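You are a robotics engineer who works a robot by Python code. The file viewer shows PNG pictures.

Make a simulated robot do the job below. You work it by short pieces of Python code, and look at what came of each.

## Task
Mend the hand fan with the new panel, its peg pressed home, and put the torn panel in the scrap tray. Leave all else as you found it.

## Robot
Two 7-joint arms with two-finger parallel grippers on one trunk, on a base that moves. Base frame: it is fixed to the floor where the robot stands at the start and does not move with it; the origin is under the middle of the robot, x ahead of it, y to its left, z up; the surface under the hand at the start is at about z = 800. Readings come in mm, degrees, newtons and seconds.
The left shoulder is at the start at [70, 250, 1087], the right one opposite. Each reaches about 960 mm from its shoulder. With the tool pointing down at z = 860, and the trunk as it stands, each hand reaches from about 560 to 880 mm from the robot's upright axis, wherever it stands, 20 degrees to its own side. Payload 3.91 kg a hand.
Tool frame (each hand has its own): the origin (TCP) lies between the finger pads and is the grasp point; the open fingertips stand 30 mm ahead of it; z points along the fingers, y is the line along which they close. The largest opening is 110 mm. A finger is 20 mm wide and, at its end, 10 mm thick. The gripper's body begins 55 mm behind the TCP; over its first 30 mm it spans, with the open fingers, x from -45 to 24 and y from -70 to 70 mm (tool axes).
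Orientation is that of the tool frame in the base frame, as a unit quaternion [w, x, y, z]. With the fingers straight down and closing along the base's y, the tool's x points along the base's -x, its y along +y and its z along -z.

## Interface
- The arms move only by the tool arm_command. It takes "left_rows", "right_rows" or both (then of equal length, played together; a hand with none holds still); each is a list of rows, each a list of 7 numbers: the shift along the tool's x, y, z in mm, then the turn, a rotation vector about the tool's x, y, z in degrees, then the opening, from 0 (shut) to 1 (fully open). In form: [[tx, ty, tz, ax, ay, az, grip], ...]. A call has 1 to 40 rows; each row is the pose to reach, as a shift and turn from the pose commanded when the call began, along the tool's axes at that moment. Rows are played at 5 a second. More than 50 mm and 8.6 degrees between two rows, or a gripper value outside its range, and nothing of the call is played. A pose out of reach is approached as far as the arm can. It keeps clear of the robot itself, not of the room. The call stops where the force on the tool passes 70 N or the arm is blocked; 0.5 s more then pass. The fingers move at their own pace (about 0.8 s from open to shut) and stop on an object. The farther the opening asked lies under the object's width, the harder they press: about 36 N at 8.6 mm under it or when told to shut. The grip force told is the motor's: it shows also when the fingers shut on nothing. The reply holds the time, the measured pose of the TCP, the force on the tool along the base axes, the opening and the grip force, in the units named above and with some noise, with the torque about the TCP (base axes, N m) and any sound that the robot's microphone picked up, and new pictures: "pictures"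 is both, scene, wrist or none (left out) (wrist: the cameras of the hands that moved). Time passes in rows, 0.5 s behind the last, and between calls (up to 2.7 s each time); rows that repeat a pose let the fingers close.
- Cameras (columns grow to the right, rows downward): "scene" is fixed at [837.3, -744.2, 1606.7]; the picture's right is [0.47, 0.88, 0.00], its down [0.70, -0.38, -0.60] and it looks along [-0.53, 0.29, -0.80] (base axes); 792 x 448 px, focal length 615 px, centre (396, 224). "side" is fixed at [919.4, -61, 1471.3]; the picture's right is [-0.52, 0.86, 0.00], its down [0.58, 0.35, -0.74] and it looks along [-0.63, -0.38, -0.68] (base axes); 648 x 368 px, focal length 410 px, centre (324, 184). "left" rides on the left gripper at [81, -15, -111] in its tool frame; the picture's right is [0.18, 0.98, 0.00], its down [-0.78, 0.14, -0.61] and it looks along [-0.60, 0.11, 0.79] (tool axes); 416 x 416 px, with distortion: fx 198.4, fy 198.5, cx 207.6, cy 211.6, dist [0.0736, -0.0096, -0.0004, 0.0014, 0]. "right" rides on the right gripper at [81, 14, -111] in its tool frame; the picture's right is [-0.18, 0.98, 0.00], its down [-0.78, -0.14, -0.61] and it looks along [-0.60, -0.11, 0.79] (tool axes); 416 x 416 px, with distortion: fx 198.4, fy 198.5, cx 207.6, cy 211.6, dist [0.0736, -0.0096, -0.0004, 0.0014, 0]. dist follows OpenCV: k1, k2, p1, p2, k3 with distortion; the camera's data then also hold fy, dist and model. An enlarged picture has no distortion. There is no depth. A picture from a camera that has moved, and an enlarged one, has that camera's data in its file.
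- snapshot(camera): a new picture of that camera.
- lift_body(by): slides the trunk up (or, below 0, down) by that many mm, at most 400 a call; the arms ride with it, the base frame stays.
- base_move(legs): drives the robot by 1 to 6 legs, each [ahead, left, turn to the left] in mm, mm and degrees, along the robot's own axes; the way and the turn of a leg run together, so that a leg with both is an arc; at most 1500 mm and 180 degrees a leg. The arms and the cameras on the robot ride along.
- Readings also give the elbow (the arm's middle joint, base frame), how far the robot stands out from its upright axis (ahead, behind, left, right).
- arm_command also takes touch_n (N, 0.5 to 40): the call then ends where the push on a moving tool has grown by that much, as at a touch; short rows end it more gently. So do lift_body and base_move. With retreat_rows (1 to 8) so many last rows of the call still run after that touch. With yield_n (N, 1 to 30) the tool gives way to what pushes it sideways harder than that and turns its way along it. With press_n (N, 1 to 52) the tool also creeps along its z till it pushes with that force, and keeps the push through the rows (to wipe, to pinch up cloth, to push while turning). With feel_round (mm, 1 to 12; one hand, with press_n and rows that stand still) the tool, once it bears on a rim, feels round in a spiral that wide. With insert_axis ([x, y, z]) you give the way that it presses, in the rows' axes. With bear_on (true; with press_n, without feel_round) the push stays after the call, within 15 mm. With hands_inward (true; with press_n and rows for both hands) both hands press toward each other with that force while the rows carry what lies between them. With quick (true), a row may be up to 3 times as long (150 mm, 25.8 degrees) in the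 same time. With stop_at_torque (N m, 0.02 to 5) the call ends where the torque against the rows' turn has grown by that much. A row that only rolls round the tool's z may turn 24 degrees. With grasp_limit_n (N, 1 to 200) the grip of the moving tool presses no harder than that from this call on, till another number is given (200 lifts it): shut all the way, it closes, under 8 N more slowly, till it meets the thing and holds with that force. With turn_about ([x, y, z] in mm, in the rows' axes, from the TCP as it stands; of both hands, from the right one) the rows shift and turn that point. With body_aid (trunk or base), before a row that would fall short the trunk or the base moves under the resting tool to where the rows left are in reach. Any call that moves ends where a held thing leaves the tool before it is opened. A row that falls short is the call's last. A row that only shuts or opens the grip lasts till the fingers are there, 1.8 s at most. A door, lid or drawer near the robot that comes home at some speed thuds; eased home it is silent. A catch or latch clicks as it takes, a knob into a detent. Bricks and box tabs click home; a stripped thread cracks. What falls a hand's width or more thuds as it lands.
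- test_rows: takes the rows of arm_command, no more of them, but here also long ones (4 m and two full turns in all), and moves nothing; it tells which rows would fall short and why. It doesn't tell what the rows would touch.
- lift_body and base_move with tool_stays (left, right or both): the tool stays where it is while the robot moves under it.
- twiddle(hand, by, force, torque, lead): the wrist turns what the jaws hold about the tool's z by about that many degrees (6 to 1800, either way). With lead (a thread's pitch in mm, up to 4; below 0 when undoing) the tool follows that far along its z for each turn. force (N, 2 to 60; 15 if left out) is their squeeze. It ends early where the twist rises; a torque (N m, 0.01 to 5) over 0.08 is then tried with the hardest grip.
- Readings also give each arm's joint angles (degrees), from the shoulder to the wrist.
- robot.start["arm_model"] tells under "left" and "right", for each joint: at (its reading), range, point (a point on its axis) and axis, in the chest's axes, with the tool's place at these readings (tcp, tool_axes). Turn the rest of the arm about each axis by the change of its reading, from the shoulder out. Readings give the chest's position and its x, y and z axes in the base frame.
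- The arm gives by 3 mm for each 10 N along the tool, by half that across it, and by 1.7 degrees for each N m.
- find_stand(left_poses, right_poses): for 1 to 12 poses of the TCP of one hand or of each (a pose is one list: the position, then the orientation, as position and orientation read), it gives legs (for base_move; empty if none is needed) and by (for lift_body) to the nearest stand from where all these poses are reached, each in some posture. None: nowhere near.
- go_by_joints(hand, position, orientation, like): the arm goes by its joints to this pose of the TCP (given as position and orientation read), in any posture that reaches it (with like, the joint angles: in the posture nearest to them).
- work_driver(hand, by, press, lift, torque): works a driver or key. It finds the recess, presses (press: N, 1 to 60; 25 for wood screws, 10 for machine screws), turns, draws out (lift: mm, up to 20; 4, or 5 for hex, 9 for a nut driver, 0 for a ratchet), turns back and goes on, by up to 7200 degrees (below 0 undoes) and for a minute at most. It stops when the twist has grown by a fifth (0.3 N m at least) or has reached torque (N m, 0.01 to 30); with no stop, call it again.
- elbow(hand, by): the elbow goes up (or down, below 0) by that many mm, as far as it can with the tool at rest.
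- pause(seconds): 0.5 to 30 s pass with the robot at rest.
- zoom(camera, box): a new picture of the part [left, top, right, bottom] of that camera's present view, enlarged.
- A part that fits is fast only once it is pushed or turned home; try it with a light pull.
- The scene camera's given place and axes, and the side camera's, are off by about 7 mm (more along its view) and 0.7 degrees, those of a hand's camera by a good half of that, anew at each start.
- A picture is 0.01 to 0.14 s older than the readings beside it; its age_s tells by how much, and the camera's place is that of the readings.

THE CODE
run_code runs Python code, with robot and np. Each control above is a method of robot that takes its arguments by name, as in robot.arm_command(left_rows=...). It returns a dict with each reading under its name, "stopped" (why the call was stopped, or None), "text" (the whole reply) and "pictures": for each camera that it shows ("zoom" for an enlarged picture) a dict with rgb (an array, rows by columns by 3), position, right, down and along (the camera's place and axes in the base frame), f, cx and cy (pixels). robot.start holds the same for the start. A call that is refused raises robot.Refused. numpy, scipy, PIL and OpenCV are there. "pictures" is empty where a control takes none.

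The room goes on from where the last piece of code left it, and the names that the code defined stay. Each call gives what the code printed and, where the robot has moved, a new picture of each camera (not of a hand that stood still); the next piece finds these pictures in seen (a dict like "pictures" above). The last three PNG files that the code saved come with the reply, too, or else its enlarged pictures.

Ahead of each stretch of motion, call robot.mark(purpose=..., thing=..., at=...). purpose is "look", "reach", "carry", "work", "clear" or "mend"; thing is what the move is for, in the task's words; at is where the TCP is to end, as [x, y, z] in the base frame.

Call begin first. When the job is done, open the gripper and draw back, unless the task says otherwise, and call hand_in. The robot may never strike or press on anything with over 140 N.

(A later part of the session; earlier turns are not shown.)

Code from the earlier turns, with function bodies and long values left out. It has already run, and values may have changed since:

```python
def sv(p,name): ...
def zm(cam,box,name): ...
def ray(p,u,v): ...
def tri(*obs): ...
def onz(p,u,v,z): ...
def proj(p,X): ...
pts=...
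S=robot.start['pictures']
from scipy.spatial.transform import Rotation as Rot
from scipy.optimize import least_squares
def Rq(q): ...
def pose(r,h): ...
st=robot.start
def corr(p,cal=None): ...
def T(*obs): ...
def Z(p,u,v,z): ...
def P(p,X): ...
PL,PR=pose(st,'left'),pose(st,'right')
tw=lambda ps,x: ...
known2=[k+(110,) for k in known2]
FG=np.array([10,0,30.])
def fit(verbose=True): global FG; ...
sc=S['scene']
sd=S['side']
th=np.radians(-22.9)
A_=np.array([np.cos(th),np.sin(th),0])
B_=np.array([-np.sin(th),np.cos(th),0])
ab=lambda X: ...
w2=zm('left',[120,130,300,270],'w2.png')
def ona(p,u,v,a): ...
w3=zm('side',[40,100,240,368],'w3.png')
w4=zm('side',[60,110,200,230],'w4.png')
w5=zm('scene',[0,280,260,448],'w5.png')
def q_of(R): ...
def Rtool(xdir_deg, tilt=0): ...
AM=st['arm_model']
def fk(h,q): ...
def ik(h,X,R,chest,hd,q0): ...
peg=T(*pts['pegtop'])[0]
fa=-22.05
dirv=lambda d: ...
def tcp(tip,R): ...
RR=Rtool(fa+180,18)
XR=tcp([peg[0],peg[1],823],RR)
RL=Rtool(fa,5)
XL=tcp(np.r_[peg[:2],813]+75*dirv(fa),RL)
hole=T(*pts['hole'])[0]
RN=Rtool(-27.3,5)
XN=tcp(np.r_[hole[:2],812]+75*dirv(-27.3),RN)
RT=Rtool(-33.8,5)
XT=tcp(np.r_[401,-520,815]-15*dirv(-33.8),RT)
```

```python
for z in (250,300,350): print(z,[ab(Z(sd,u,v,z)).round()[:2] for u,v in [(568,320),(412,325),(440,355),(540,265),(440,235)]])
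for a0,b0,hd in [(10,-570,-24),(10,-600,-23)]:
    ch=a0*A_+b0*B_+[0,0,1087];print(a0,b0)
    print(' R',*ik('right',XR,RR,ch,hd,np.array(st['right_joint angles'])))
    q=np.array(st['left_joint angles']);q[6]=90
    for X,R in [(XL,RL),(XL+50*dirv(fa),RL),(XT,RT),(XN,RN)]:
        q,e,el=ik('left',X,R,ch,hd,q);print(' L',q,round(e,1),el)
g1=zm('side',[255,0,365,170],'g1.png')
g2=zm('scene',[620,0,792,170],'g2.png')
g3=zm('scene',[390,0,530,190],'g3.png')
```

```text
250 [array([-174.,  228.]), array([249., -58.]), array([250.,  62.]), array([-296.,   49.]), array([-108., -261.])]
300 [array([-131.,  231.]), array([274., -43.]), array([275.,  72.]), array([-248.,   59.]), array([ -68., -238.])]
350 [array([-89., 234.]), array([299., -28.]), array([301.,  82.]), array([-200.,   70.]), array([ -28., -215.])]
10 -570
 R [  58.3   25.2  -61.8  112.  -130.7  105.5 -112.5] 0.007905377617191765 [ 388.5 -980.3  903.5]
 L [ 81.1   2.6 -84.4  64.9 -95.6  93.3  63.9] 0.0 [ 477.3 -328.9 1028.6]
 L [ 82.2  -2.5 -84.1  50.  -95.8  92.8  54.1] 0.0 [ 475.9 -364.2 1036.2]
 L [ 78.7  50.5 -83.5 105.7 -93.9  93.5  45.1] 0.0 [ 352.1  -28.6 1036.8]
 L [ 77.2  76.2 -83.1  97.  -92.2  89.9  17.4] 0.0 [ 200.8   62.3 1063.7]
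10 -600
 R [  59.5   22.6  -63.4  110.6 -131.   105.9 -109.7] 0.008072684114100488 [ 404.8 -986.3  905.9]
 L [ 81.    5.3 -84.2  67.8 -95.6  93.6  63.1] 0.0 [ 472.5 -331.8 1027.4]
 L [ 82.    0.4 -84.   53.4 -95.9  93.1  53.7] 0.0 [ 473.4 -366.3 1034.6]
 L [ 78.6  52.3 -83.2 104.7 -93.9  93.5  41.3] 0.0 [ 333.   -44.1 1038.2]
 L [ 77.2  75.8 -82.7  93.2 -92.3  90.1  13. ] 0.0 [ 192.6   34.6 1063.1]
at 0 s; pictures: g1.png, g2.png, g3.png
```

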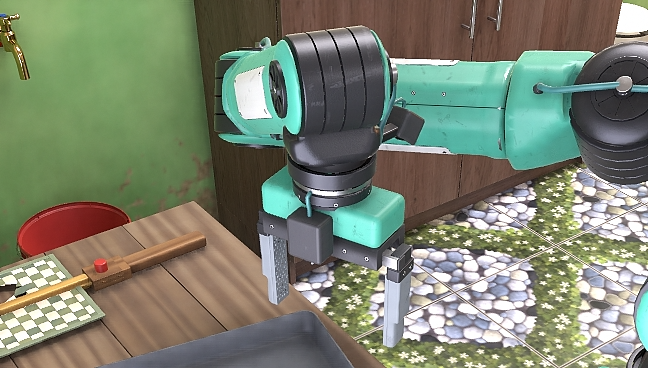

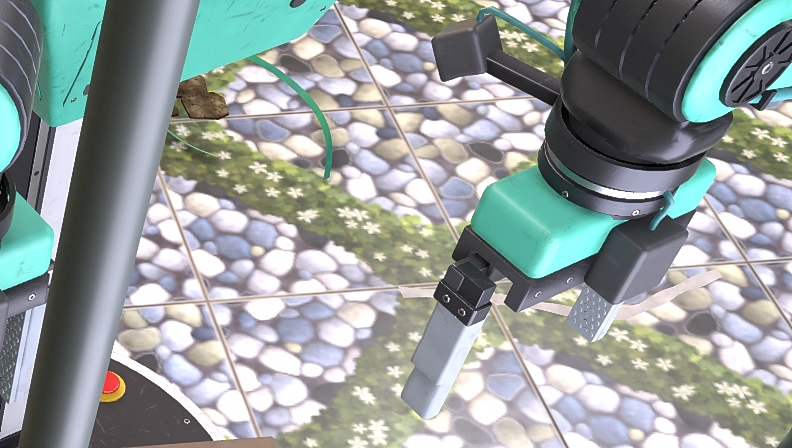

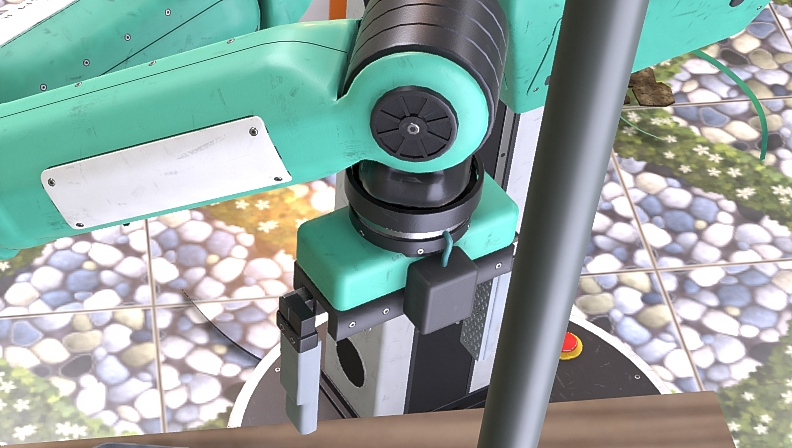

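```python
goal=10*A_-580*B_;hd=-23.0
x0,y0,h0=st['robot x, y, heading']
d=Rot.from_euler('z',-h0,degrees=True).apply(goal-[x0,y0,0])[:2];t=np.radians(hd-h0)
V=np.array([[np.sin(t),-(1-np.cos(t))],[1-np.cos(t),np.sin(t)]])/t
leg=np.linalg.solve(V,d);print(goal,leg)
robot.mark(purpose='reach',thing='hand fan',at=[float(v) for v in goal+Rot.from_euler('z',hd,degrees=True).apply(st['left_position'])])
r=robot.base_move(legs=[[float(leg[0]),float(leg[1]),float(hd-h0)]])
print(r['text'])
```

```text
[-216.5 -538.2    0. ] [-104.8 -570. ]
time: 3.6
left_position: [202.3, -810.4, 1006.7]
left_orientation: [-0.001, 0.2, 0.98, 0.002]
left_contact_force: [0.5, 0.5, -0.7]
left_moment: [0.01, -0.01, 0.01]
left_opening: 110.1
left_grasp_force: 0.0
left_joint angles: [92.3, 5.5, -75.9, 94.8, -86.5, 104.1, -89.9]
left_elbow: [320.6, -466.6, 1109.4]
right_position: [-22.9, -1052.3, 1009.0]
right_orientation: [-0.002, 0.201, 0.98, 0.001]
right_contact_force: [0.3, 0.1, 0.4]
right_moment: [-0.02, -0.01, -0.04]
right_opening: 110.0
right_grasp_force: 0.1
right_joint angles: [45.9, 78.7, -20.0, 130.5, -78.4, 115.0, -130.6]
right_elbow: [-334.0, -1179.8, 1040.8]
trunk travel left (down, up): [-522.0, 418.0]
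robot x, y, heading: [-212.5, -530.6, -23.0]
stands out: [545.0, 290.0, 329.0, 724.0]
chest position: [-213.6, -536.9, 1085.6]
chest axes: [[0.9203, -0.3913, -0.0032], [0.3913, 0.9203, 0.0023], [0.002, -0.0033, 1.0]]
at 4 s; pictures: scene, right, left, side
```

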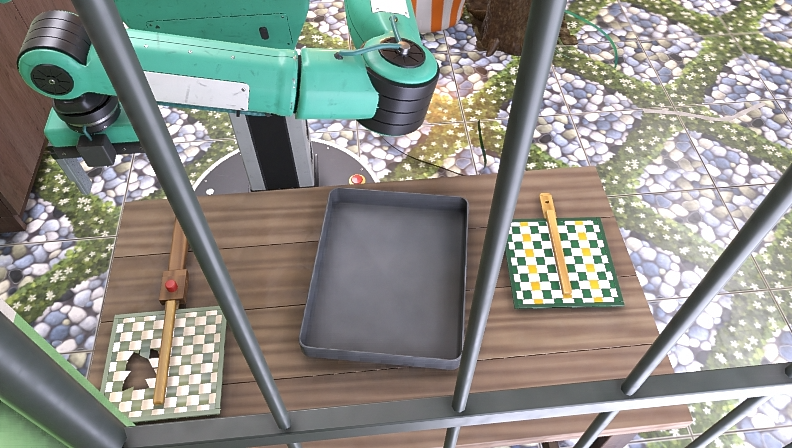

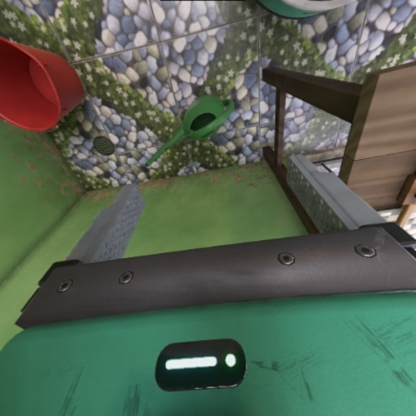

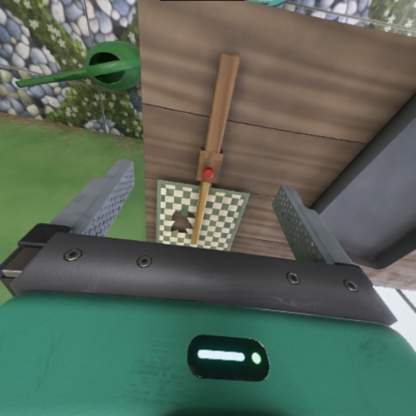

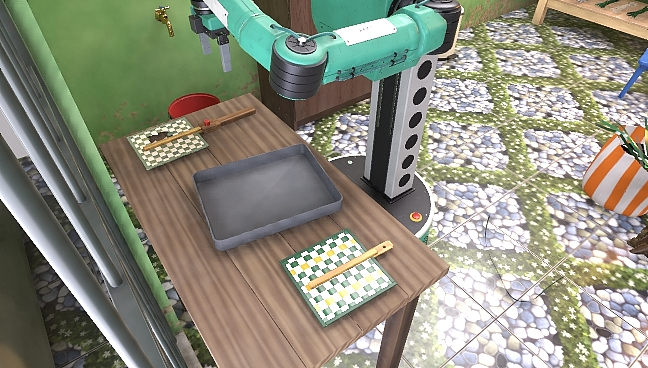

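```python
def zm(cam,box,name=None):
    r=robot.zoom(camera=cam,box=[int(round(v)) for v in box]);p=r['pictures']['zoom'];p['cam']=cam
    if name: sv(p,name)
    return p
last=r
PL2=pose(r,'left')
l2=zm('left',[175,135,245,205],'l2.png')
l3=zm('left',[150,145,260,255],'l3.png')
f5=zm('side',[180,10,260,80],'f5.png')
for k in ['pegtop','sock front +y top','sock front -y top','sock back +y top','sock back -y top']: print(k,P(l2,T(*pts[k])[0]))
print(P(l3,T(*pts['old corner far-'])[0]))
for sx in(1,-1):
  for sy in (1,-1): print(sx,sy,P(f5,tw(PL2,[sx*FG[0],sy*(55+FG[1]),FG[2]])))
```

```text
pegtop [220.3 236.5]
sock front +y top [266.3 287.4]
sock front -y top [143.8 268.8]
sock back +y top [306.3 113.4]
sock back -y top [171.5  88.7]
[ 38.5 130.7]
1 1 [378.9 312.1]
1 -1 [279.7 228. ]
-1 1 [343. 323.]
-1 -1 [245.3 237.6]
at 4 s; pictures: l2.png, l3.png, f5.png
```

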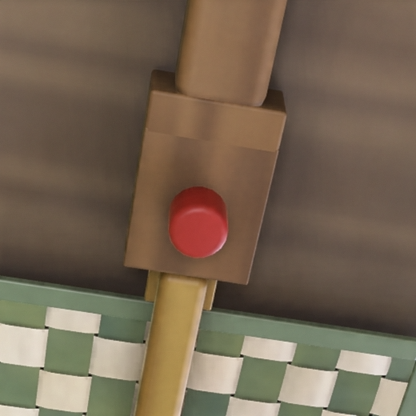

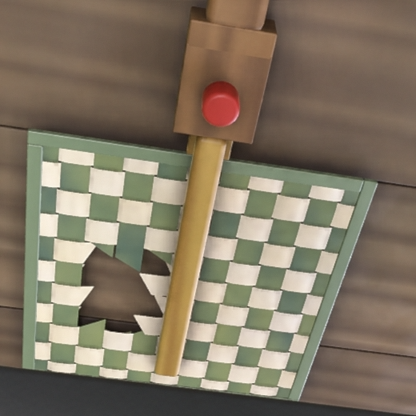

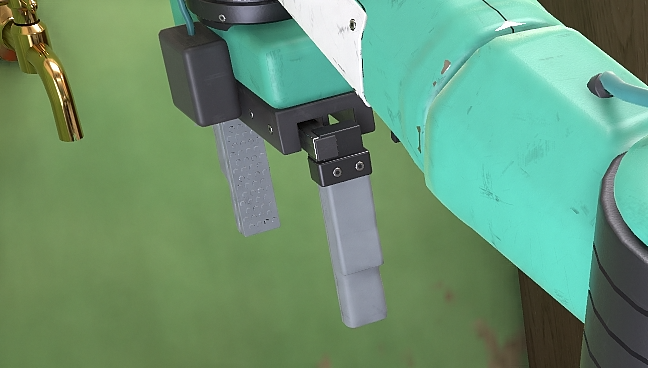

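```python
pts['pegtop'].append((l2,197,232))
pts['sock front +y top'].append((l2,247,285));pts['sock front -y top'].append((l2,124,266))
pts['sock back +y top'].append((l2,286,114));pts['sock back -y top'].append((l2,151,89))
pts['old corner far-'].append((l3,28,129))
known2+=[(f5,279,226,PL2,1,-1,110),(f5,245,237,PL2,-1,-1,110)]
fit()
for k,v in pts.items(): print(k,*T(*v))
f6=zm('scene',[40,125,170,200],'f6.png')
for sx in(1,-1):
  for sy in (1,-1): print(sx,sy,P(f6,tw(PL2,[sx*FG[0],sy*(55+FG[1]),FG[2]])))
l4=zm('left',[100,145,160,205],'l4.png');l5=zm('left',[255,170,315,230],'l5.png')
for p,sy in((l4,-1),(l5,1)):
  for sx in (1,-1): print(sx,sy,P(p,tw(PL2,[sx*FG[0],sy*(55+FG[1]),FG[2]])))
```

```text
30.91648480095242 {'scene': array([  3.79,   2.22, -18.71,  -0.58,  -0.35,   0.07]), 'side': array([ 1.91, -1.97, -0.48, -0.26,  0.28, -0.13]), 'left': array([-1.36, -1.06,  5.4 ,  0.01,  0.45,  0.04]), 'right': array([-1.8 , -1.7 ,  9.96,  0.2 , -0.16,  0.36])} [ 9.49  1.28 29.22]
pegtop [ 269.7 -824.5  827.9] [0.4, 0.1, 0.4]
sock front +y top [ 295.4 -815.6  815.8] [0.2, 0.2, 0.1]
sock front -y top [ 281.6 -848.3  815.9] [0.2, 0.2, 0.2]
sock back +y top [ 247.5 -796.   815.9] [0.1, 0.3, 0.2]
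sock back -y top [ 233.4 -828.7  815.4] [0.1, 0.4, 0.3]
sock front +y bot [ 295.  -816.3  800.3] [0.1, 0.1]
old spine end [ 435.  -890.7  816.6] [0.9, 0.9]
old corner near+ [ 486.  -824.3  808.9] [0.2, 0.2]
old corner far- [ 269.4 -913.6  809. ] [0.4, 0.3, 0.2]
hole [ 400.4 -223.   808.5] [0.2, 0.2, 0.2, 0.4]
tip - [ 380.6 -220.6  808.6] [0.2, 0.1, 0.1]
tip + [ 387.  -208.2  808.9] [0.1, 0.2, 0.1]
new spine end [ 558.2 -303.8  812.6] [0.3, 0.3]
new spine front [ 420.5 -232.9  815. ] [0.1, 0.1]
new c1 [ 468.2 -164.9  808. ] [0.7, 0.7, 0.6, 0.5]
new c2 [ 613.9 -238.   805.8] [0.6, 0.6]
new c3 [ 540.9 -385.1  806.4] [0.7, 0.2, 0.6]
new c0 [ 394.3 -311.6  807.3] [0.1, 0.1]
y1 [ 461.  -202.7  807.5] [0.2, 0.3, 0.2, 0.2]
y2 [ 564.8 -254.9  806.8] [0.3, 0.5, 0.4]
y3 [ 525.  -336.   807.1] [0.4, 0.3, 0.4, 0.4]
y4 [ 443.9 -295.   807.1] [0.1, 0.3, 0.3, 0.3]
table corner [ 503.1 -139.2  760.1] [44.6, 61.4, 20.9]
1 1 [820.4 310.6]
1 -1 [323.7 346.9]
-1 1 [810.3 373.8]
-1 -1 [306.9 410.9]
1 -1 [241.8 101. ]
-1 -1 [247.4 260.7]
1 1 [202.6 102.4]
-1 1 [137.5 236.9]
at 4 s; pictures: f6.png, l4.png, l5.png
```

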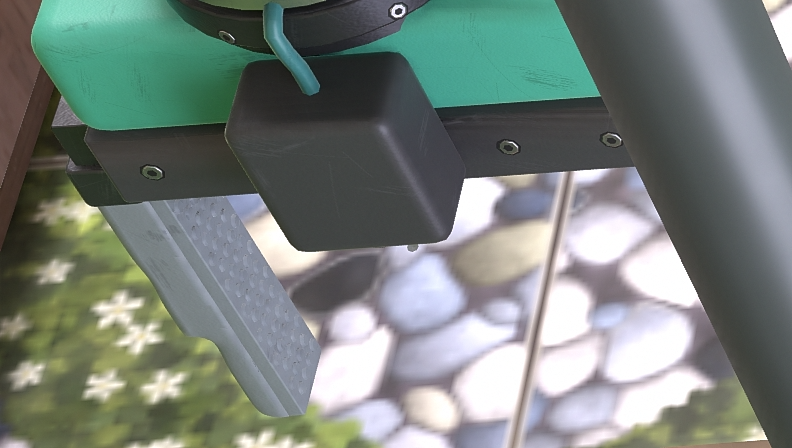

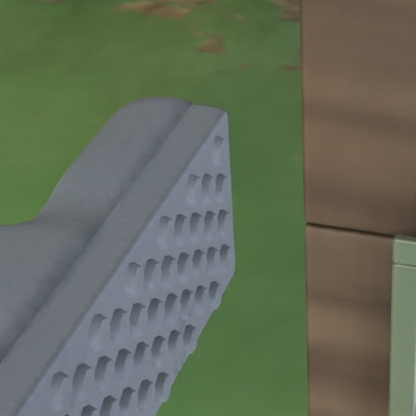

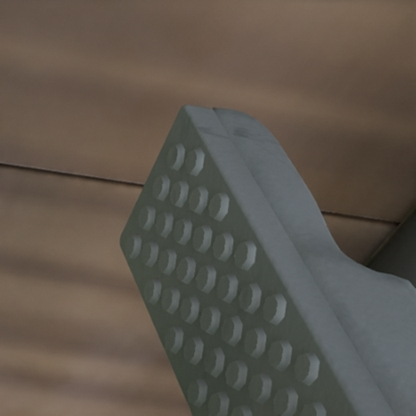

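```python
known2+=[(l4,227,110,PL2,1,-1,110),(l4,235,272,PL2,-1,-1,110),(l5,184,106,PL2,1,1,110),(l5,119,241,PL2,-1,1,110),(f6,322,348,PL2,1,-1,110),(f6,305,414,PL2,-1,-1,110)]
fit()
PR2=pose(last,'right')
r4=zm('right',[105,170,165,230],'r4.png');r5=zm('right',[265,140,325,200],'r5.png')
for p,sy in((r4,-1),(r5,1)):
  for sx in (1,-1): print(sx,sy,P(p,tw(PR2,[sx*FG[0],sy*(55+FG[1]),FG[2]])))
for k,v in pts.items(): print(k,*T(*v))
```

```text
38.517047264551756 {'scene': array([  3.63,   2.68, -17.66,  -0.53,  -0.33,   0.09]), 'side': array([ 1.13, -1.23, -0.61, -0.2 ,  0.36, -0.18]), 'left': array([ 0.47, -1.87,  4.47, -0.14,  0.31, -0.07]), 'right': array([-2.05, -1.43, 10.11,  0.3 , -0.07,  0.33])} [ 9.61  1.11 29.12]
1 -1 [207.6 123.5]
-1 -1 [272.8 262.5]
1 1 [168.9 151.3]
-1 1 [157.8 316.4]
pegtop [ 269.6 -823.5  828.2] [0.4, 0.1, 0.3]
sock front +y top [ 295.3 -814.6  816.2] [0.2, 0.2, 0.0]
sock front -y top [ 281.5 -847.4  816.3] [0.1, 0.2, 0.1]
sock back +y top [ 247.3 -795.1  816.2] [0.2, 0.2, 0.1]
sock back -y top [ 233.3 -827.8  815.7] [0.1, 0.3, 0.2]
sock front +y bot [ 294.8 -815.4  800.6] [0.1, 0.1]
old spine end [ 434.7 -889.9  816.7] [0.8, 0.8]
old corner near+ [ 485.6 -823.6  808.8] [0.0, 0.0]
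old corner far- [ 269.4 -912.7  809.4] [0.4, 0.3, 0.1]
hole [ 400.  -222.6  808.4] [0.3, 0.1, 0.2, 0.5]
tip - [ 380.2 -220.3  808.6] [0.1, 0.1, 0.1]
tip + [ 386.6 -207.8  808.8] [0.1, 0.2, 0.1]
new spine end [ 557.9 -303.5  812.4] [0.2, 0.2]
new spine front [ 420.2 -232.6  815. ] [0.1, 0.1]
new c1 [ 467.8 -164.5  807.8] [0.7, 0.8, 0.5, 0.7]
new c2 [ 613.5 -237.7  805.5] [0.5, 0.5]
new c3 [ 540.6 -384.8  806.3] [0.7, 0.2, 0.6]
new c0 [ 393.9 -311.3  807.3] [0.1, 0.1]
y1 [ 460.6 -202.3  807.4] [0.2, 0.3, 0.2, 0.3]
y2 [ 564.6 -254.6  806.9] [0.4, 0.5, 0.4]
y3 [ 524.7 -335.7  807.1] [0.4, 0.4, 0.6, 0.5]
y4 [ 443.5 -294.7  807. ] [0.1, 0.4, 0.4, 0.3]
table corner [ 502.7 -138.8  759.9] [44.7, 61.3, 20.9]
at 4 s; pictures: r4.png, r5.png
```

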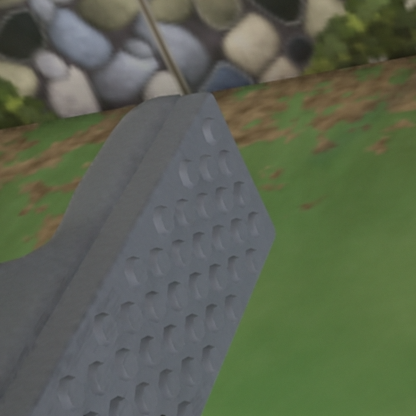

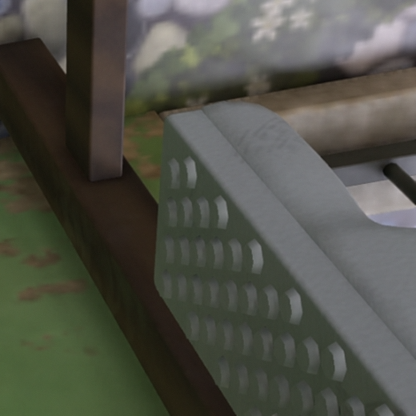

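```python
def camM(p):
    M=np.array([p['right'],p['down'],p['along']],float).T;U,_,Vt=np.linalg.svd(M);return U@Vt
MNT={}
for h,ps in(('left',PL),('right',PR)):
    MNT[h]=(ps[1].T@(S[h]['position']-ps[0]),ps[1].T@camM(S[h]));print(h,MNT[h][0])
def tool_from(p):
    m=MNT[p['cam']];R=camM(p)@m[1].T;return np.array(p['position'])-R@m[0],R
print(PL2[0],[tool_from(p)[0] for p in (l2,l3,l4,l5)]);print(PR2[0],[tool_from(p)[0] for p in (r4,r5)])
rr=robot.snapshot(camera='left');print(rr['text'],rr.keys())
```

```text
left [  80.6  -14.  -112. ]
right [  78.8   13.6 -113. ]
[ 202.3 -810.4 1006.7] [array([ 202.8, -813.2, 1005.9]), array([ 202.8, -813.2, 1005.9]), array([ 202.8, -813.2, 1005.9]), array([ 202.8, -813.2, 1005.9])]
[  -22.9 -1052.3  1009. ] [array([  -24.8, -1051.1,  1006.4]), array([  -24.8, -1051.1,  1006.4])]
taken dict_keys(['stopped', 'text', 'taken', 'pictures'])
at 4 s; pictures: none, as the robot has not moved
```

```python
for h,s,y in(('left',1,-14.7),('right',-1,14.4)):
    ya=np.radians(10.3*s);pi=np.radians(37.85)
    ri=np.array([np.sin(ya),np.cos(ya),0]);al=np.array([-np.sin(pi)*np.cos(ya),np.sin(pi)*np.sin(ya),np.cos(pi)])
    MNT[h]=(np.array([81,y,-111.]),np.array([ri,np.cross(al,ri),al]).T)
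new={id(PL):tool_from(S['left']),id(PR):tool_from(S['right']),id(PL2):tool_from(l4)}
known2=[k[:3]+(new[id(k[3])],)+k[4:] for k in known2]
PR2=tool_from(r4)
known2+=[(r4,213,95,PR2,1,-1,110),(r4,275,235,PR2,-1,-1,110),(r5,164,117,PR2,1,1,110),(r5,155,285,PR2,-1,1,110)]
fit()
for k,v in pts.items(): print(k,*T(*v))
```

```text
30.02710820568882 {'scene': array([  4.46,   2.78, -21.74,  -0.6 ,  -0.37,  -0.03]), 'side': array([ 0.86, -2.6 , -3.14, -0.31,  0.28, -0.22]), 'left': array([-0.98, -1.07,  5.8 , -0.27,  0.3 , -0.04]), 'right': array([-1.88,  1.59, 10.06,  0.38, -0.1 ,  0.29])} [ 9.57  1.21 29.59]
pegtop [ 271.5 -825.4  827.9] [0.4, 0.2, 0.3]
sock front +y top [ 297.2 -816.5  815.9] [0.2, 0.2, 0.0]
sock front -y top [ 283.5 -849.3  815.9] [0.2, 0.2, 0.1]
sock back +y top [ 249.2 -797.   815.9] [0.1, 0.2, 0.1]
sock back -y top [ 235.2 -829.7  815.4] [0.1, 0.3, 0.2]
sock front +y bot [ 296.9 -817.2  800.4] [0.1, 0.1]
old spine end [ 437.2 -891.6  816.6] [0.9, 0.9]
old corner near+ [ 488.3 -824.9  809. ] [0.2, 0.2]
old corner far- [ 271.4 -914.8  808.8] [0.4, 0.3, 0.2]
hole [ 402.  -222.8  809.6] [0.1, 0.1, 0.2, 0.2]
tip - [ 382.1 -220.5  809.8] [0.2, 0.1, 0.2]
tip + [ 388.5 -208.1  810. ] [0.0, 0.1, 0.1]
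new spine end [ 560.  -303.6  813.7] [0.2, 0.2]
new spine front [ 422.  -232.8  816. ] [0.1, 0.1]
new c1 [ 469.7 -164.8  809.2] [0.7, 0.6, 0.6, 0.4]
new c2 [ 615.7 -237.6  807. ] [0.6, 0.6]
new c3 [ 542.8 -385.1  807.3] [0.7, 0.2, 0.5]
new c0 [ 396.  -311.6  808.4] [0.1, 0.1]
y1 [ 462.6 -202.5  808.7] [0.3, 0.3, 0.2, 0.2]
y2 [ 566.5 -254.7  808. ] [0.3, 0.5, 0.2]
y3 [ 526.7 -335.9  808.1] [0.4, 0.4, 0.3, 0.4]
y4 [ 445.6 -294.9  808. ] [0.2, 0.3, 0.2, 0.3]
table corner [ 504.8 -139.1  761.5] [44.7, 61.4, 20.8]
at 4 s; pictures: none, as the robot has not moved
```

```python
CMD={'left':tool_from(l4),'right':tool_from(r4)};GR={'left':1.0,'right':1.0}
def rows_of(h,poses):
    p0,R0=CMD[h]
    return [[float(v) for v in np.r_[R0.T@(p-p0),np.degrees(Rot.from_matrix(R0.T@R).as_rotvec()),g]] for p,R,g in poses]
def ease(n,k=0.2):
    t=(np.arange(n)+.5)/n;v=np.minimum(1,np.minimum(t,1-t)/k);return np.cumsum(v)/v.sum()
def show(r,hs=('left','right')):
    print('t',r['time'],'stopped',r['stopped'],[l for l in r['text'].split('\n') if 'sound' in l.lower() or 'heard' in l.lower()])
    for h in hs: print(h,'pos',r[h+'_position'],'cmd',CMD[h][0],'F',r[h+'_contact_force'],'M',r[h+'_moment'],'open',r[h+'_opening'],'grip',r[h+'_grasp_force'])
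def play(left=None,right=None,test=False,**kw):
    global last
    a={h+'_rows':rows_of(h,ps) for h,ps in(('left',left),('right',right)) if ps}
    if test: print(robot.test_rows(**a)['text']);return
    r=robot.arm_command(**a,**kw);last=r
    for h,ps in(('left',left),('right',right)):
        if ps:
            CMD[h]=(np.array(ps[-1][0]),ps[-1][1]) if not r['stopped'] else pose(r,h);GR[h]=ps[-1][2]
    show(r);return r
def line(h,X,n,R=None,g=None):
    p0,R0=CMD[h];R=R0 if R is None else R;g=GR[h] if g is None else g
    w=Rot.from_matrix(R@R0.T).as_rotvec()
    return [(p0+(np.array(X)-p0)*s,Rot.from_rotvec(w*s).as_matrix()@R0,GR[h]+(g-GR[h])*s) for s in ease(n,.3)]
def hold(ps,n,g=None): return ps+[(ps[-1][0],ps[-1][1],ps[-1][2] if g is None else g)]*n
def here(h,n,g=None): return [(CMD[h][0],CMD[h][1],GR[h] if g is None else g)]*n
def bez(Pn,s):
    Pn=[np.array(p,float) for p in Pn]
    while len(Pn)>1: Pn=[a+(b-a)*s for a,b in zip(Pn,Pn[1:])]
    return Pn[0]
def azim(R): return np.degrees(np.arctan2(R[1,0],R[0,0]))
UP=np.array([0,0,1.])
peg=T(*pts['pegtop'])[0];fa=-21.9;U=dirv(fa);V_=dirv(fa+90)
RR=Rtool(fa+180,18);XR=tcp([peg[0],peg[1],820.5],RR)
RL=Rtool(fa,3);XL=tcp(np.r_[peg[:2],811]+73*U,RL)
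print(azim(CMD['left'][1]),azim(CMD['right'][1]),CMD['left'][1][:,2]*57.3,CMD['right'][1][:,2]*57.3)
n=27;s=ease(n,.18)
a0=azim(CMD['left'][1]);HL=XL+35*UP;HR=XR+35*UP
p0=CMD['left'][0];q0=CMD['right'][0]
Lp=[(bez([p0,np.r_[HL[:2],p0[2]],np.r_[HL[:2],960],HL],u),Rtool(a0+(fa+360-a0)*u,3*u),1-(1-36/110)*u) for u in s]
b0=azim(CMD['right'][1])
Rp=[(bez([q0,q0+[20,20,0],HR-70*U+60*UP,HR],u),Rtool(b0+(fa+180-b0)*u,18*u),1-(1-40/110)*u) for u in s]
def cloud(h):
    B=[((-45,24),(-25,25),(-105,-55)),((-24,24),(-70,70),(-115,-55)),((-10,10),(-40,40),(-55,30)),((40,105),(-35,35),(-150,-100)),((-60,60),(-60,60),(-240,-140))]
    return np.vstack([np.stack(np.meshgrid(*[np.linspace(a,b,9) for a,b in bb]),-1).reshape(-1,3) for bb in B])
from scipy.spatial import cKDTree
CL=cloud('left')
def gap(a,b): return cKDTree(a[0]+CL@a[1].T).query(b[0]+CL@b[1].T)[0].min()
print([round(gap(a,b)) for a,b in zip(Lp,Rp)])
print(np.array(rows_of('left',Lp))[-4:])
play(Lp,Rp,test=True)
play(Lp+[(XL,RL,.3)],Rp+[(XR,RR,.3)],test=True)
```

```text
157.0663409689586 157.04082530095502 [  0.1   0.2 -57.3] [  0.    0.1 -57.3]
[182, 181, 179, 174, 161, 146, 131, 123, 116, 100, 87, 87, 86, 83, 80, 72, 60, 40, 31, 26, 23, 19, 18, 18, 18, 18, 17]
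[[-142.    15.7  120.8   -4.4    0.1 -173.4    0.4]
 [-142.    15.6  126.5   -4.6    0.2 -177.6    0.3]
 [-142.    15.6  130.     4.7   -0.3  179.8    0.3]
 [-142.    15.6  131.2    4.7   -0.4  178.9    0.3]]
left hand would fall short: row 26, 27 (row 26: joint 7 at its end (1 is at the shoulder); short by 2.0 mm and 121.0 degrees; another posture of the arm reaches the last pose; with body_aid the robot looks for a place from which the rows are in reach)
left hand would fall short: row 26, 27, 28 (row 26: joint 7 at its end (1 is at the shoulder); short by 2.0 mm and 121.0 degrees; another posture of the arm reaches the last pose; with body_aid the robot looks for a place from which the rows are in reach)
at 4 s; pictures: scene, side
```

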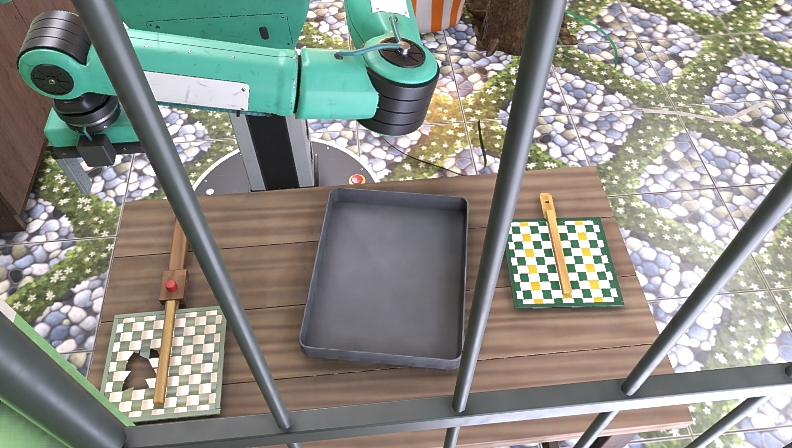

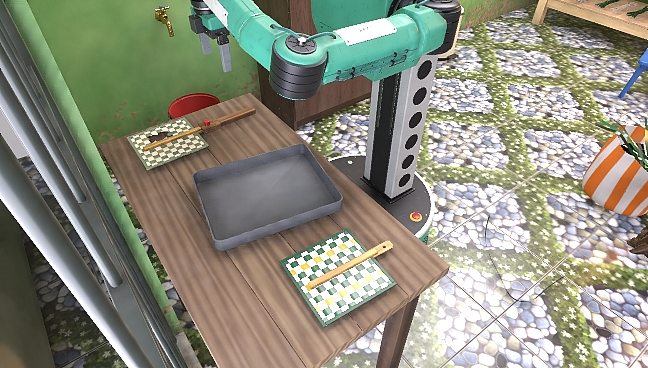

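```python
def rows_of(h,poses):
    p0,R0=CMD[h];out=[];prev=np.zeros(3)
    for p,R,g in poses:
        w=np.degrees(Rot.from_matrix(R0.T@R).as_rotvec());n=np.linalg.norm(w)
        if n>90:
            w2=w*(n-360)/n
            if np.linalg.norm(w2-prev)<np.linalg.norm(w-prev): w=w2
        prev=w;out.append([float(v) for v in np.r_[R0.T@(p-p0),w,g]])
    return out
Rp=[(bez([q0,q0+[20,20,0],HR-110*U+60*UP,HR],u),Rtool(b0+(fa+180-b0)*u,18*u),1-(1-40/110)*u) for u in s]
tx=robot.test_rows(left_rows=rows_of('left',Lp+[(XL,RL,.3)]),right_rows=rows_of('right',Rp+[(XR,RR,.3)]))['text'];print(tx)
if 'would fall short' not in tx:
    robot.mark(purpose='reach',thing='torn panel and peg',at=[float(v) for v in XL])
    r=play(Lp,Rp);print(r['text'])
```

```text
every row is in reach
t 10.1 stopped None []
left pos [337.9, -850.3, 876.6] cmd [ 340.7 -853.2  876. ] F [-0.3, -0.1, 0.2] M [0.01, -0.01, -0.01] open 37.4 grip 0.1
right pos [260.8, -820.8, 884.9] cmd [ 262.9 -822.   884. ] F [-0.5, -0.6, 1.1] M [-0.02, 0.01, 0.02] open 40.8 grip 0.1
time: 10.1
left_position: [337.9, -850.3, 876.6]
left_orientation: [-0.006, 0.981, -0.192, -0.027]
left_contact_force: [-0.3, -0.1, 0.2]
left_moment: [0.01, -0.01, -0.01]
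left_opening: 37.4
left_grasp_force: 0.1
left_joint angles: [90.7, 3.6, -94.1, 69.6, -85.2, 87.7, 66.7]
left_elbow: [317.5, -483.7, 1092.8]
right_position: [260.8, -820.8, 884.9]
right_orientation: [0.152, 0.189, 0.97, -0.03]
right_contact_force: [-0.5, -0.6, 1.1]
right_moment: [-0.02, 0.01, 0.02]
right_opening: 40.8
right_grasp_force: 0.1
right_joint angles: [78.1, 30.8, -79.4, 114.2, -115.5, 95.1, -101.1]
right_elbow: [-1.8, -1100.6, 1017.7]
left joints allow a turn about the tool's z of: [230.0, -100.0]
right joints allow a turn about the tool's z of: [130.0, -70.0]
trunk travel left (down, up): [-522.0, 418.0]
robot x, y, heading: [-212.4, -530.5, -23.0]
stands out: [747.0, 290.0, 326.0, 511.0]
chest position: [-211.2, -536.3, 1089.0]
chest axes: [[0.9204, -0.3911, -0.0044], [0.3911, 0.9204, 0.0007], [0.0038, -0.0023, 1.0]]
at 10 s; pictures: scene, right, left, side
```

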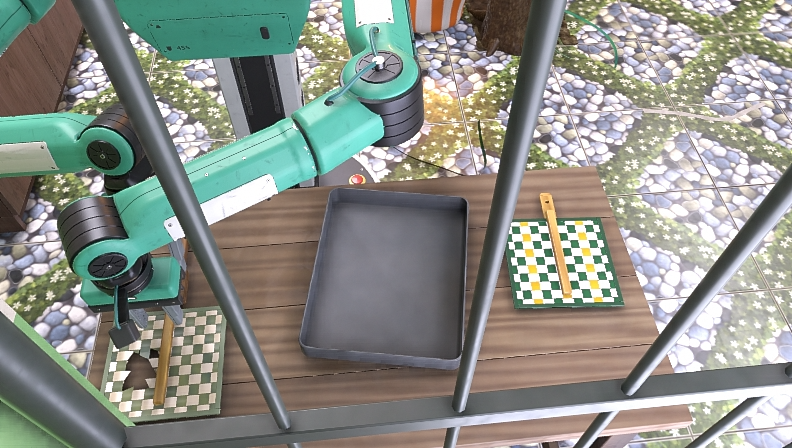

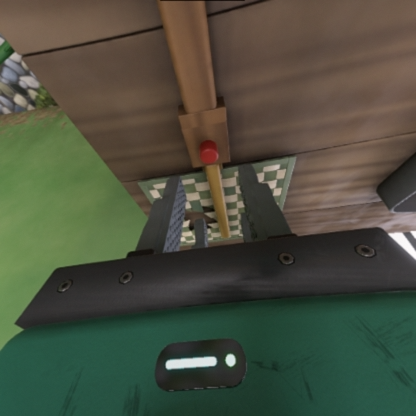

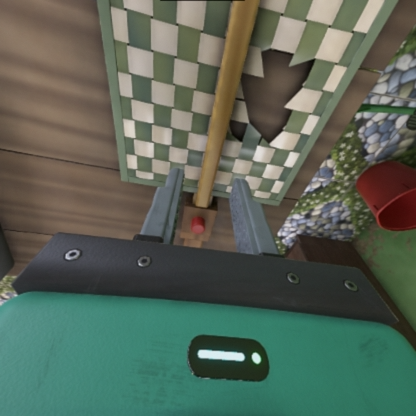

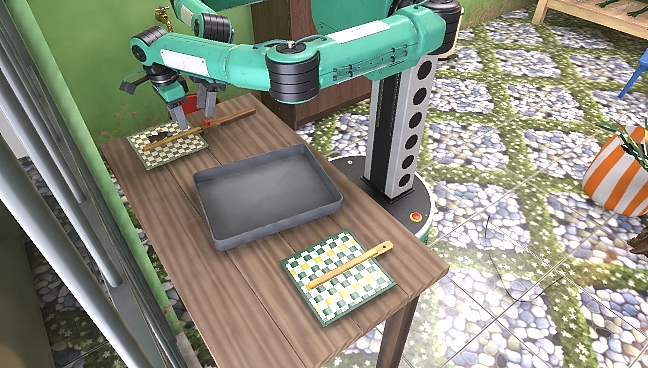

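```python
r6=zm('right',[155,95,265,205],'r6.png');l6=zm('left',[155,150,255,250],'l6.png');s6=zm('side',[160,85,240,145],'s6.png')
print(tool_from(l6)[0],tool_from(r6)[0])
for k in ['pegtop','sock front +y top','sock front -y top','sock back +y top','sock back -y top']: print(k,P(r6,T(*pts[k])[0]),P(l6,T(*pts[k])[0]))
for p,op in((r6,40.8),(l6,37.4)):
  for sy in (1,-1):
    for sx in (1,-1): X=tw(tool_from(p),[sx*FG[0],sy*(op/2+FG[1]),FG[2]]);print(p['cam'],sx,sy,P(p,X),P(s6,X))
```

```text
[ 336.9 -850.   877.5] [ 262.7 -820.7  884.2]
pegtop [198.2 238.4] [179.6 318.1]
sock front +y top [279.7 256.7] [123.3 218.5]
sock front -y top [141.5 279.2] [261.1 239.7]
sock back +y top [257.2  58.2] [104.6 354.2]
sock back -y top [80.7 89.1] [223.8 369.3]
right 1 1 [313.9 265.6] [397.1 188.7]
right -1 1 [322.5 351. ] [356.3 191.1]
right 1 -1 [ 93.9 303.5] [354.8 145.5]
right -1 -1 [118.  383.5] [314.4 147.4]
left 1 1 [335.7 116.6] [173.8 223.9]
left -1 1 [309.7 201.5] [214.9 207.2]
left 1 -1 [119.4  80.6] [209.7 266.7]
left -1 -1 [108.4 170.6] [251.4 249.3]
at 10 s; pictures: r6.png, l6.png, s6.png
```

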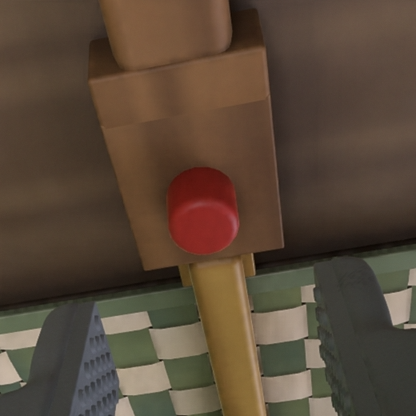

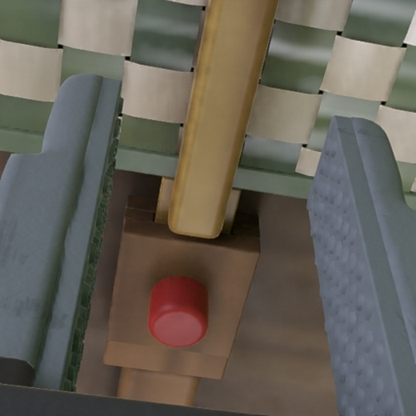

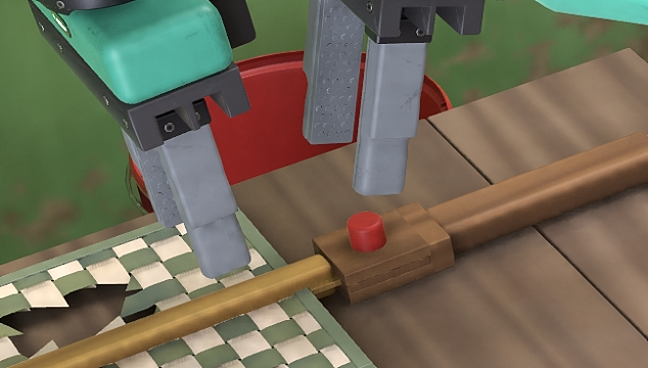

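```python
for k,a,b in [('pegtop',(204,227),(177,328)),('sock front +y top',(284,247),(123,229)),('sock front -y top',(144,270),(259,251)),('sock back +y top',(264,47),(104,363)),('sock back -y top',(89,79),(221,379))]:
    pts[k]+=[(r6,*a),(l6,*b)]
known2+=[(s6,353,141,tool_from(r6),1,-1,40.8),(s6,311,144,tool_from(r6),-1,-1,40.8),(r6,314,265,tool_from(r6),1,1,40.8),(r6,95,301,tool_from(r6),1,-1,40.8),(l6,334,116,tool_from(l6),1,1,37.4),(l6,121,80,tool_from(l6),1,-1,37.4)]
fit()
for k,v in pts.items(): print(k,*T(*v))
for p,c in((r6,[(284,247),(144,270),(264,47),(89,79),(204,227)]),(l6,[(123,229),(259,251),(104,363),(221,379),(177,328)])):
    C=[Z(p,*uv,816) for uv in c[:4]];fc=(C[0]+C[1])/2;bc=(C[2]+C[3])/2;pg=Z(p,*c[4],828);tp=tool_from(p)
    tip=tw(tp,[0,0,30])
    print(p['cam'],'w',np.linalg.norm(C[0]-C[1]),np.linalg.norm(C[2]-C[3]),'len',np.linalg.norm(fc-bc),'az',np.degrees(np.arctan2(*(fc-bc)[1::-1])),'tool az',azim(tp[1]),'peg',pg,'rel',[(pg-tip)@e for e in(U,V_,UP)],'front rel',[(fc-tip)@e for e in(U,V_,UP)])
l7=zm('left',[110,0,330,220],'l7.png')
```

```text
57.941130704366024 {'scene': array([  4.27,   6.21, -19.81,  -0.33,  -0.36,   0.03]), 'side': array([-2.01,  0.4 , -1.97, -0.08,  0.53, -0.42]), 'left': array([-1.6 ,  0.3 ,  6.81,  0.32,  0.47,  0.08]), 'right': array([-2.84,  2.96, 10.68,  0.81,  0.11,  0.19])} [ 9.58  0.89 29.26]
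pegtop [ 269.8 -824.2  827.7] [0.2, 0.4, 0.7, 0.9, 0.5]
sock front +y top [ 295.3 -815.4  815.4] [0.3, 0.2, 0.2, 0.8, 0.7]
sock front -y top [ 281.5 -848.1  815.5] [0.4, 0.2, 0.3, 0.6, 0.8]
sock back +y top [ 247.6 -796.   815.8] [0.0, 0.3, 0.3, 0.6, 0.5]
sock back -y top [ 233.8 -828.4  815.6] [0.3, 0.3, 0.6, 0.9, 0.4]
sock front +y bot [ 295.1 -816.1  799.9] [0.0, 0.0]
old spine end [ 435.2 -890.7  815. ] [0.8, 0.8]
old corner near+ [ 486.2 -824.1  807.3] [0.0, 0.0]
old corner far- [ 269.5 -913.6  808.2] [0.5, 0.3, 0.3]
hole [ 400.6 -222.5  809.7] [0.2, 0.1, 0.1, 0.2]
tip - [ 380.7 -220.2  809.9] [0.1, 0.2, 0.2]
tip + [ 387.  -207.8  810.2] [0.1, 0.1, 0.1]
new spine end [ 558.5 -303.2  812.8] [0.2, 0.2]
new spine front [ 420.6 -232.5  816.1] [0.1, 0.1]
new c1 [ 468.2 -164.4  809. ] [0.8, 0.7, 0.5, 0.3]
new c2 [ 614.1 -237.3  806. ] [0.6, 0.6]
new c3 [ 541.3 -384.5  806.6] [0.8, 0.3, 0.7]
new c0 [ 394.7 -311.3  808.5] [0.1, 0.1]
y1 [ 461.1 -202.2  808.5] [0.2, 0.3, 0.2, 0.2]
y2 [ 564.8 -254.3  806.9] [0.4, 0.7, 0.4]
y3 [ 525.2 -335.4  807.3] [0.4, 0.3, 0.1, 0.2]
y4 [ 444.1 -294.5  807.8] [0.2, 0.2, 0.3, 0.3]
table corner [ 502.9 -138.8  761.4] [44.6, 61.5, 21.1]
right w 35.49048103508492 34.82685172716114 len 50.72575287926475 az -22.49553101894483 tool az 158.05763322515776 peg [ 269.4 -823.2  828. ] rel [np.float64(-2.0335478043872905), np.float64(0.2523674373647606), np.float64(-27.62971811311195)] front rel [np.float64(17.9471887168532), np.float64(0.001848183555573883), np.float64(-39.62971811311195)]
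left w 35.30676837610618 34.91343823962408 len 51.1852053058319 az -22.44949326093074 tool az -22.24083704226463 peg [ 269.4 -824.3  828. ] rel [np.float64(-70.39231418729025), np.float64(-1.3162836026397151), np.float64(-19.542966405968173)] front rel [np.float64(-50.275840030248744), np.float64(-1.687672201091711), np.float64(-31.542966405968173)]
at 10 s; pictures: l7.png
```

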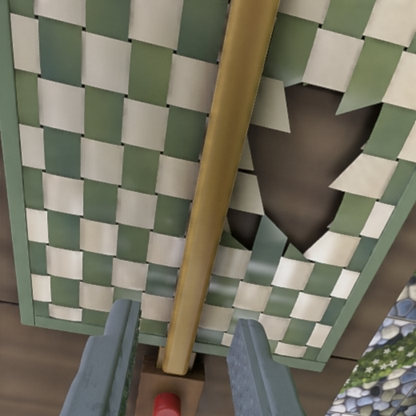

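```python
fa=-22.2;U=dirv(fa);V_=dirv(fa+90)
XL=CMD['left'][0]-1.6*V_-36*UP+1*U;XR=CMD['right'][0]-35*UP+0.2*V_
robot.mark(purpose='reach',thing='torn panel and peg',at=[float(v) for v in XR])
Lp=line('left',XL,6,g=26/110);Rp=line('right',XR,6,g=28/110)
Lp=hold(hold(Lp,1),6,0.0);Rp=hold(hold(Rp,3),4,0.0)
r=play(Lp,Rp)
r7=zm('right',[160,130,260,230],'r7.png');l7=zm('left',[155,150,255,250],'l7.png');s7=zm('side',[170,100,230,145],'s7.png')
print(tool_from(l7)[0],tool_from(r7)[0])
```

```text
t 13.3 stopped None []
left pos [339.4, -853.0, 839.9] cmd [ 341.  -855.1  840. ] F [-1.2, -0.9, 0.0] M [0.03, 0.03, 0.05] open 12.8 grip 35.9
right pos [261.1, -820.5, 850.0] cmd [ 262.9 -821.8  849. ] F [0.2, -0.1, 1.2] M [-0.02, -0.05, -0.02] open 14.6 grip 36.0
[ 339.4 -852.6  840.4] [ 262.9 -820.7  849.7]
at 13 s; pictures: scene, right, left, side, r7.png, l7.png, s7.png
```

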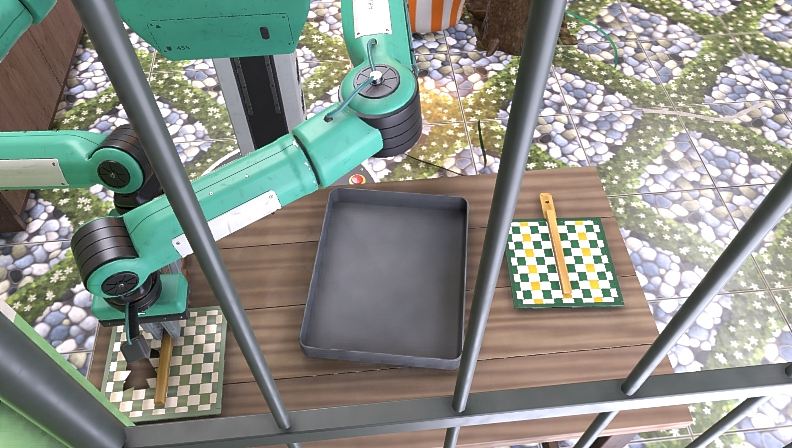

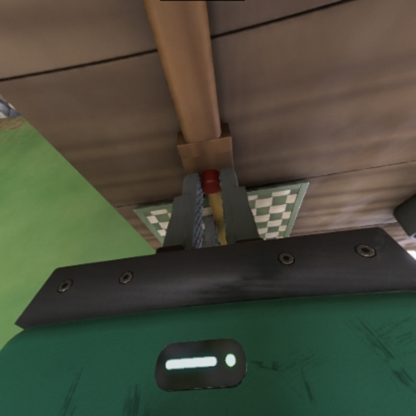

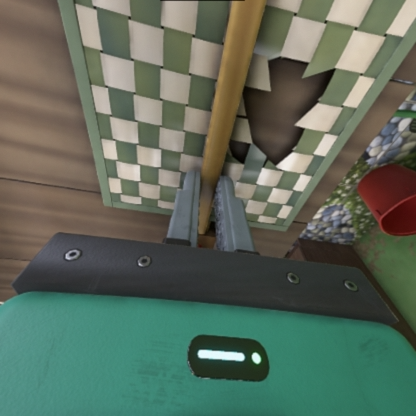

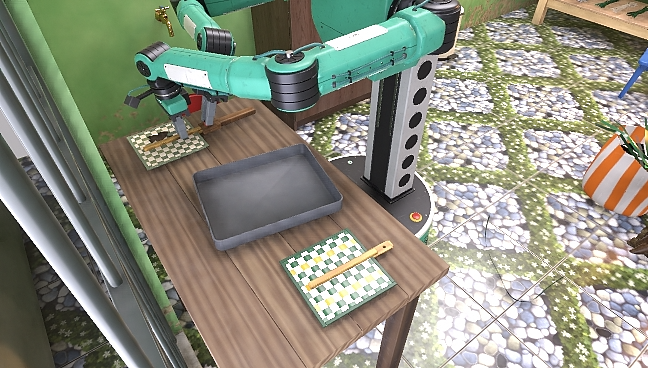

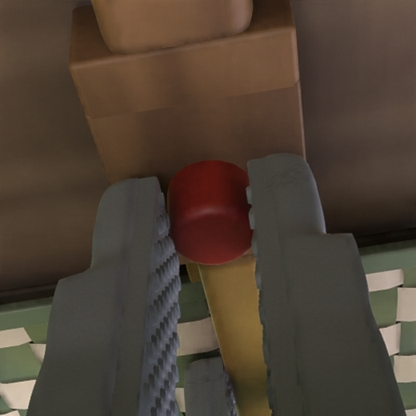

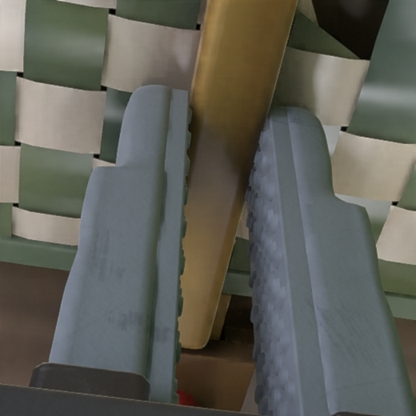

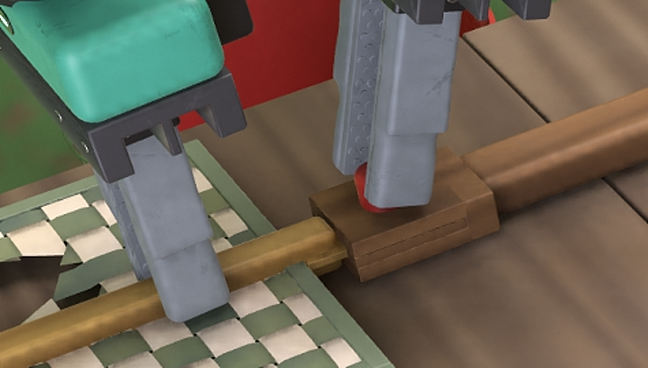

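```python
DOCK=(CMD['left'][0].copy(),CMD['left'][1].copy());PEG0=(CMD['right'][0].copy(),CMD['right'][1].copy())
dock_l=l7;peg_r=r7;dock_s=s7;dock_full=zm('left',[110,0,330,220])
robot.mark(purpose='work',thing='peg',at=[float(v) for v in PEG0[0]+10.5*UP])
Lp=hold(line('left',DOCK[0]-3*UP,2),6)
Rp=here('right',1)+line('right',PEG0[0]+10.5*UP,7)
r=play(Lp,Rp);print(r['text'][-300:])
r8=zm('right',[160,110,260,210],'r8.png');l8=zm('left',[155,150,255,250],'l8.png');s8=zm('side',[170,100,230,145],'s8.png')
print(tool_from(l8)[0],tool_from(r8)[0])
```

```text
t 15.5 stopped None []
left pos [339.4, -852.8, 839.4] cmd [ 341.  -855.1  837. ] F [0.0, -0.2, 4.8] M [-0.02, -0.11, -0.02] open 12.8 grip 36.1
right pos [260.8, -820.8, 862.1] cmd [ 262.9 -821.8  859.5] F [0.1, -0.3, 1.7] M [0.0, -0.01, 0.01] open 13.8 grip 36.3
about the tool's z of: [110.0, -80.0]
trunk travel left (down, up): [-522.0, 418.0]
robot x, y, heading: [-212.4, -530.5, -23.0]
stands out: [748.0, 290.0, 325.0, 512.0]
chest position: [-211.7, -536.1, 1089.1]
chest axes: [[0.9204, -0.391, -0.0039], [0.3911, 0.9204, 0.0007], [0.0033, -0.0022, 1.0]]
[ 338.1 -852.2  839.3] [ 262.7 -821.2  862.3]
at 16 s; pictures: scene, right, side, r8.png, l8.png, s8.png
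```

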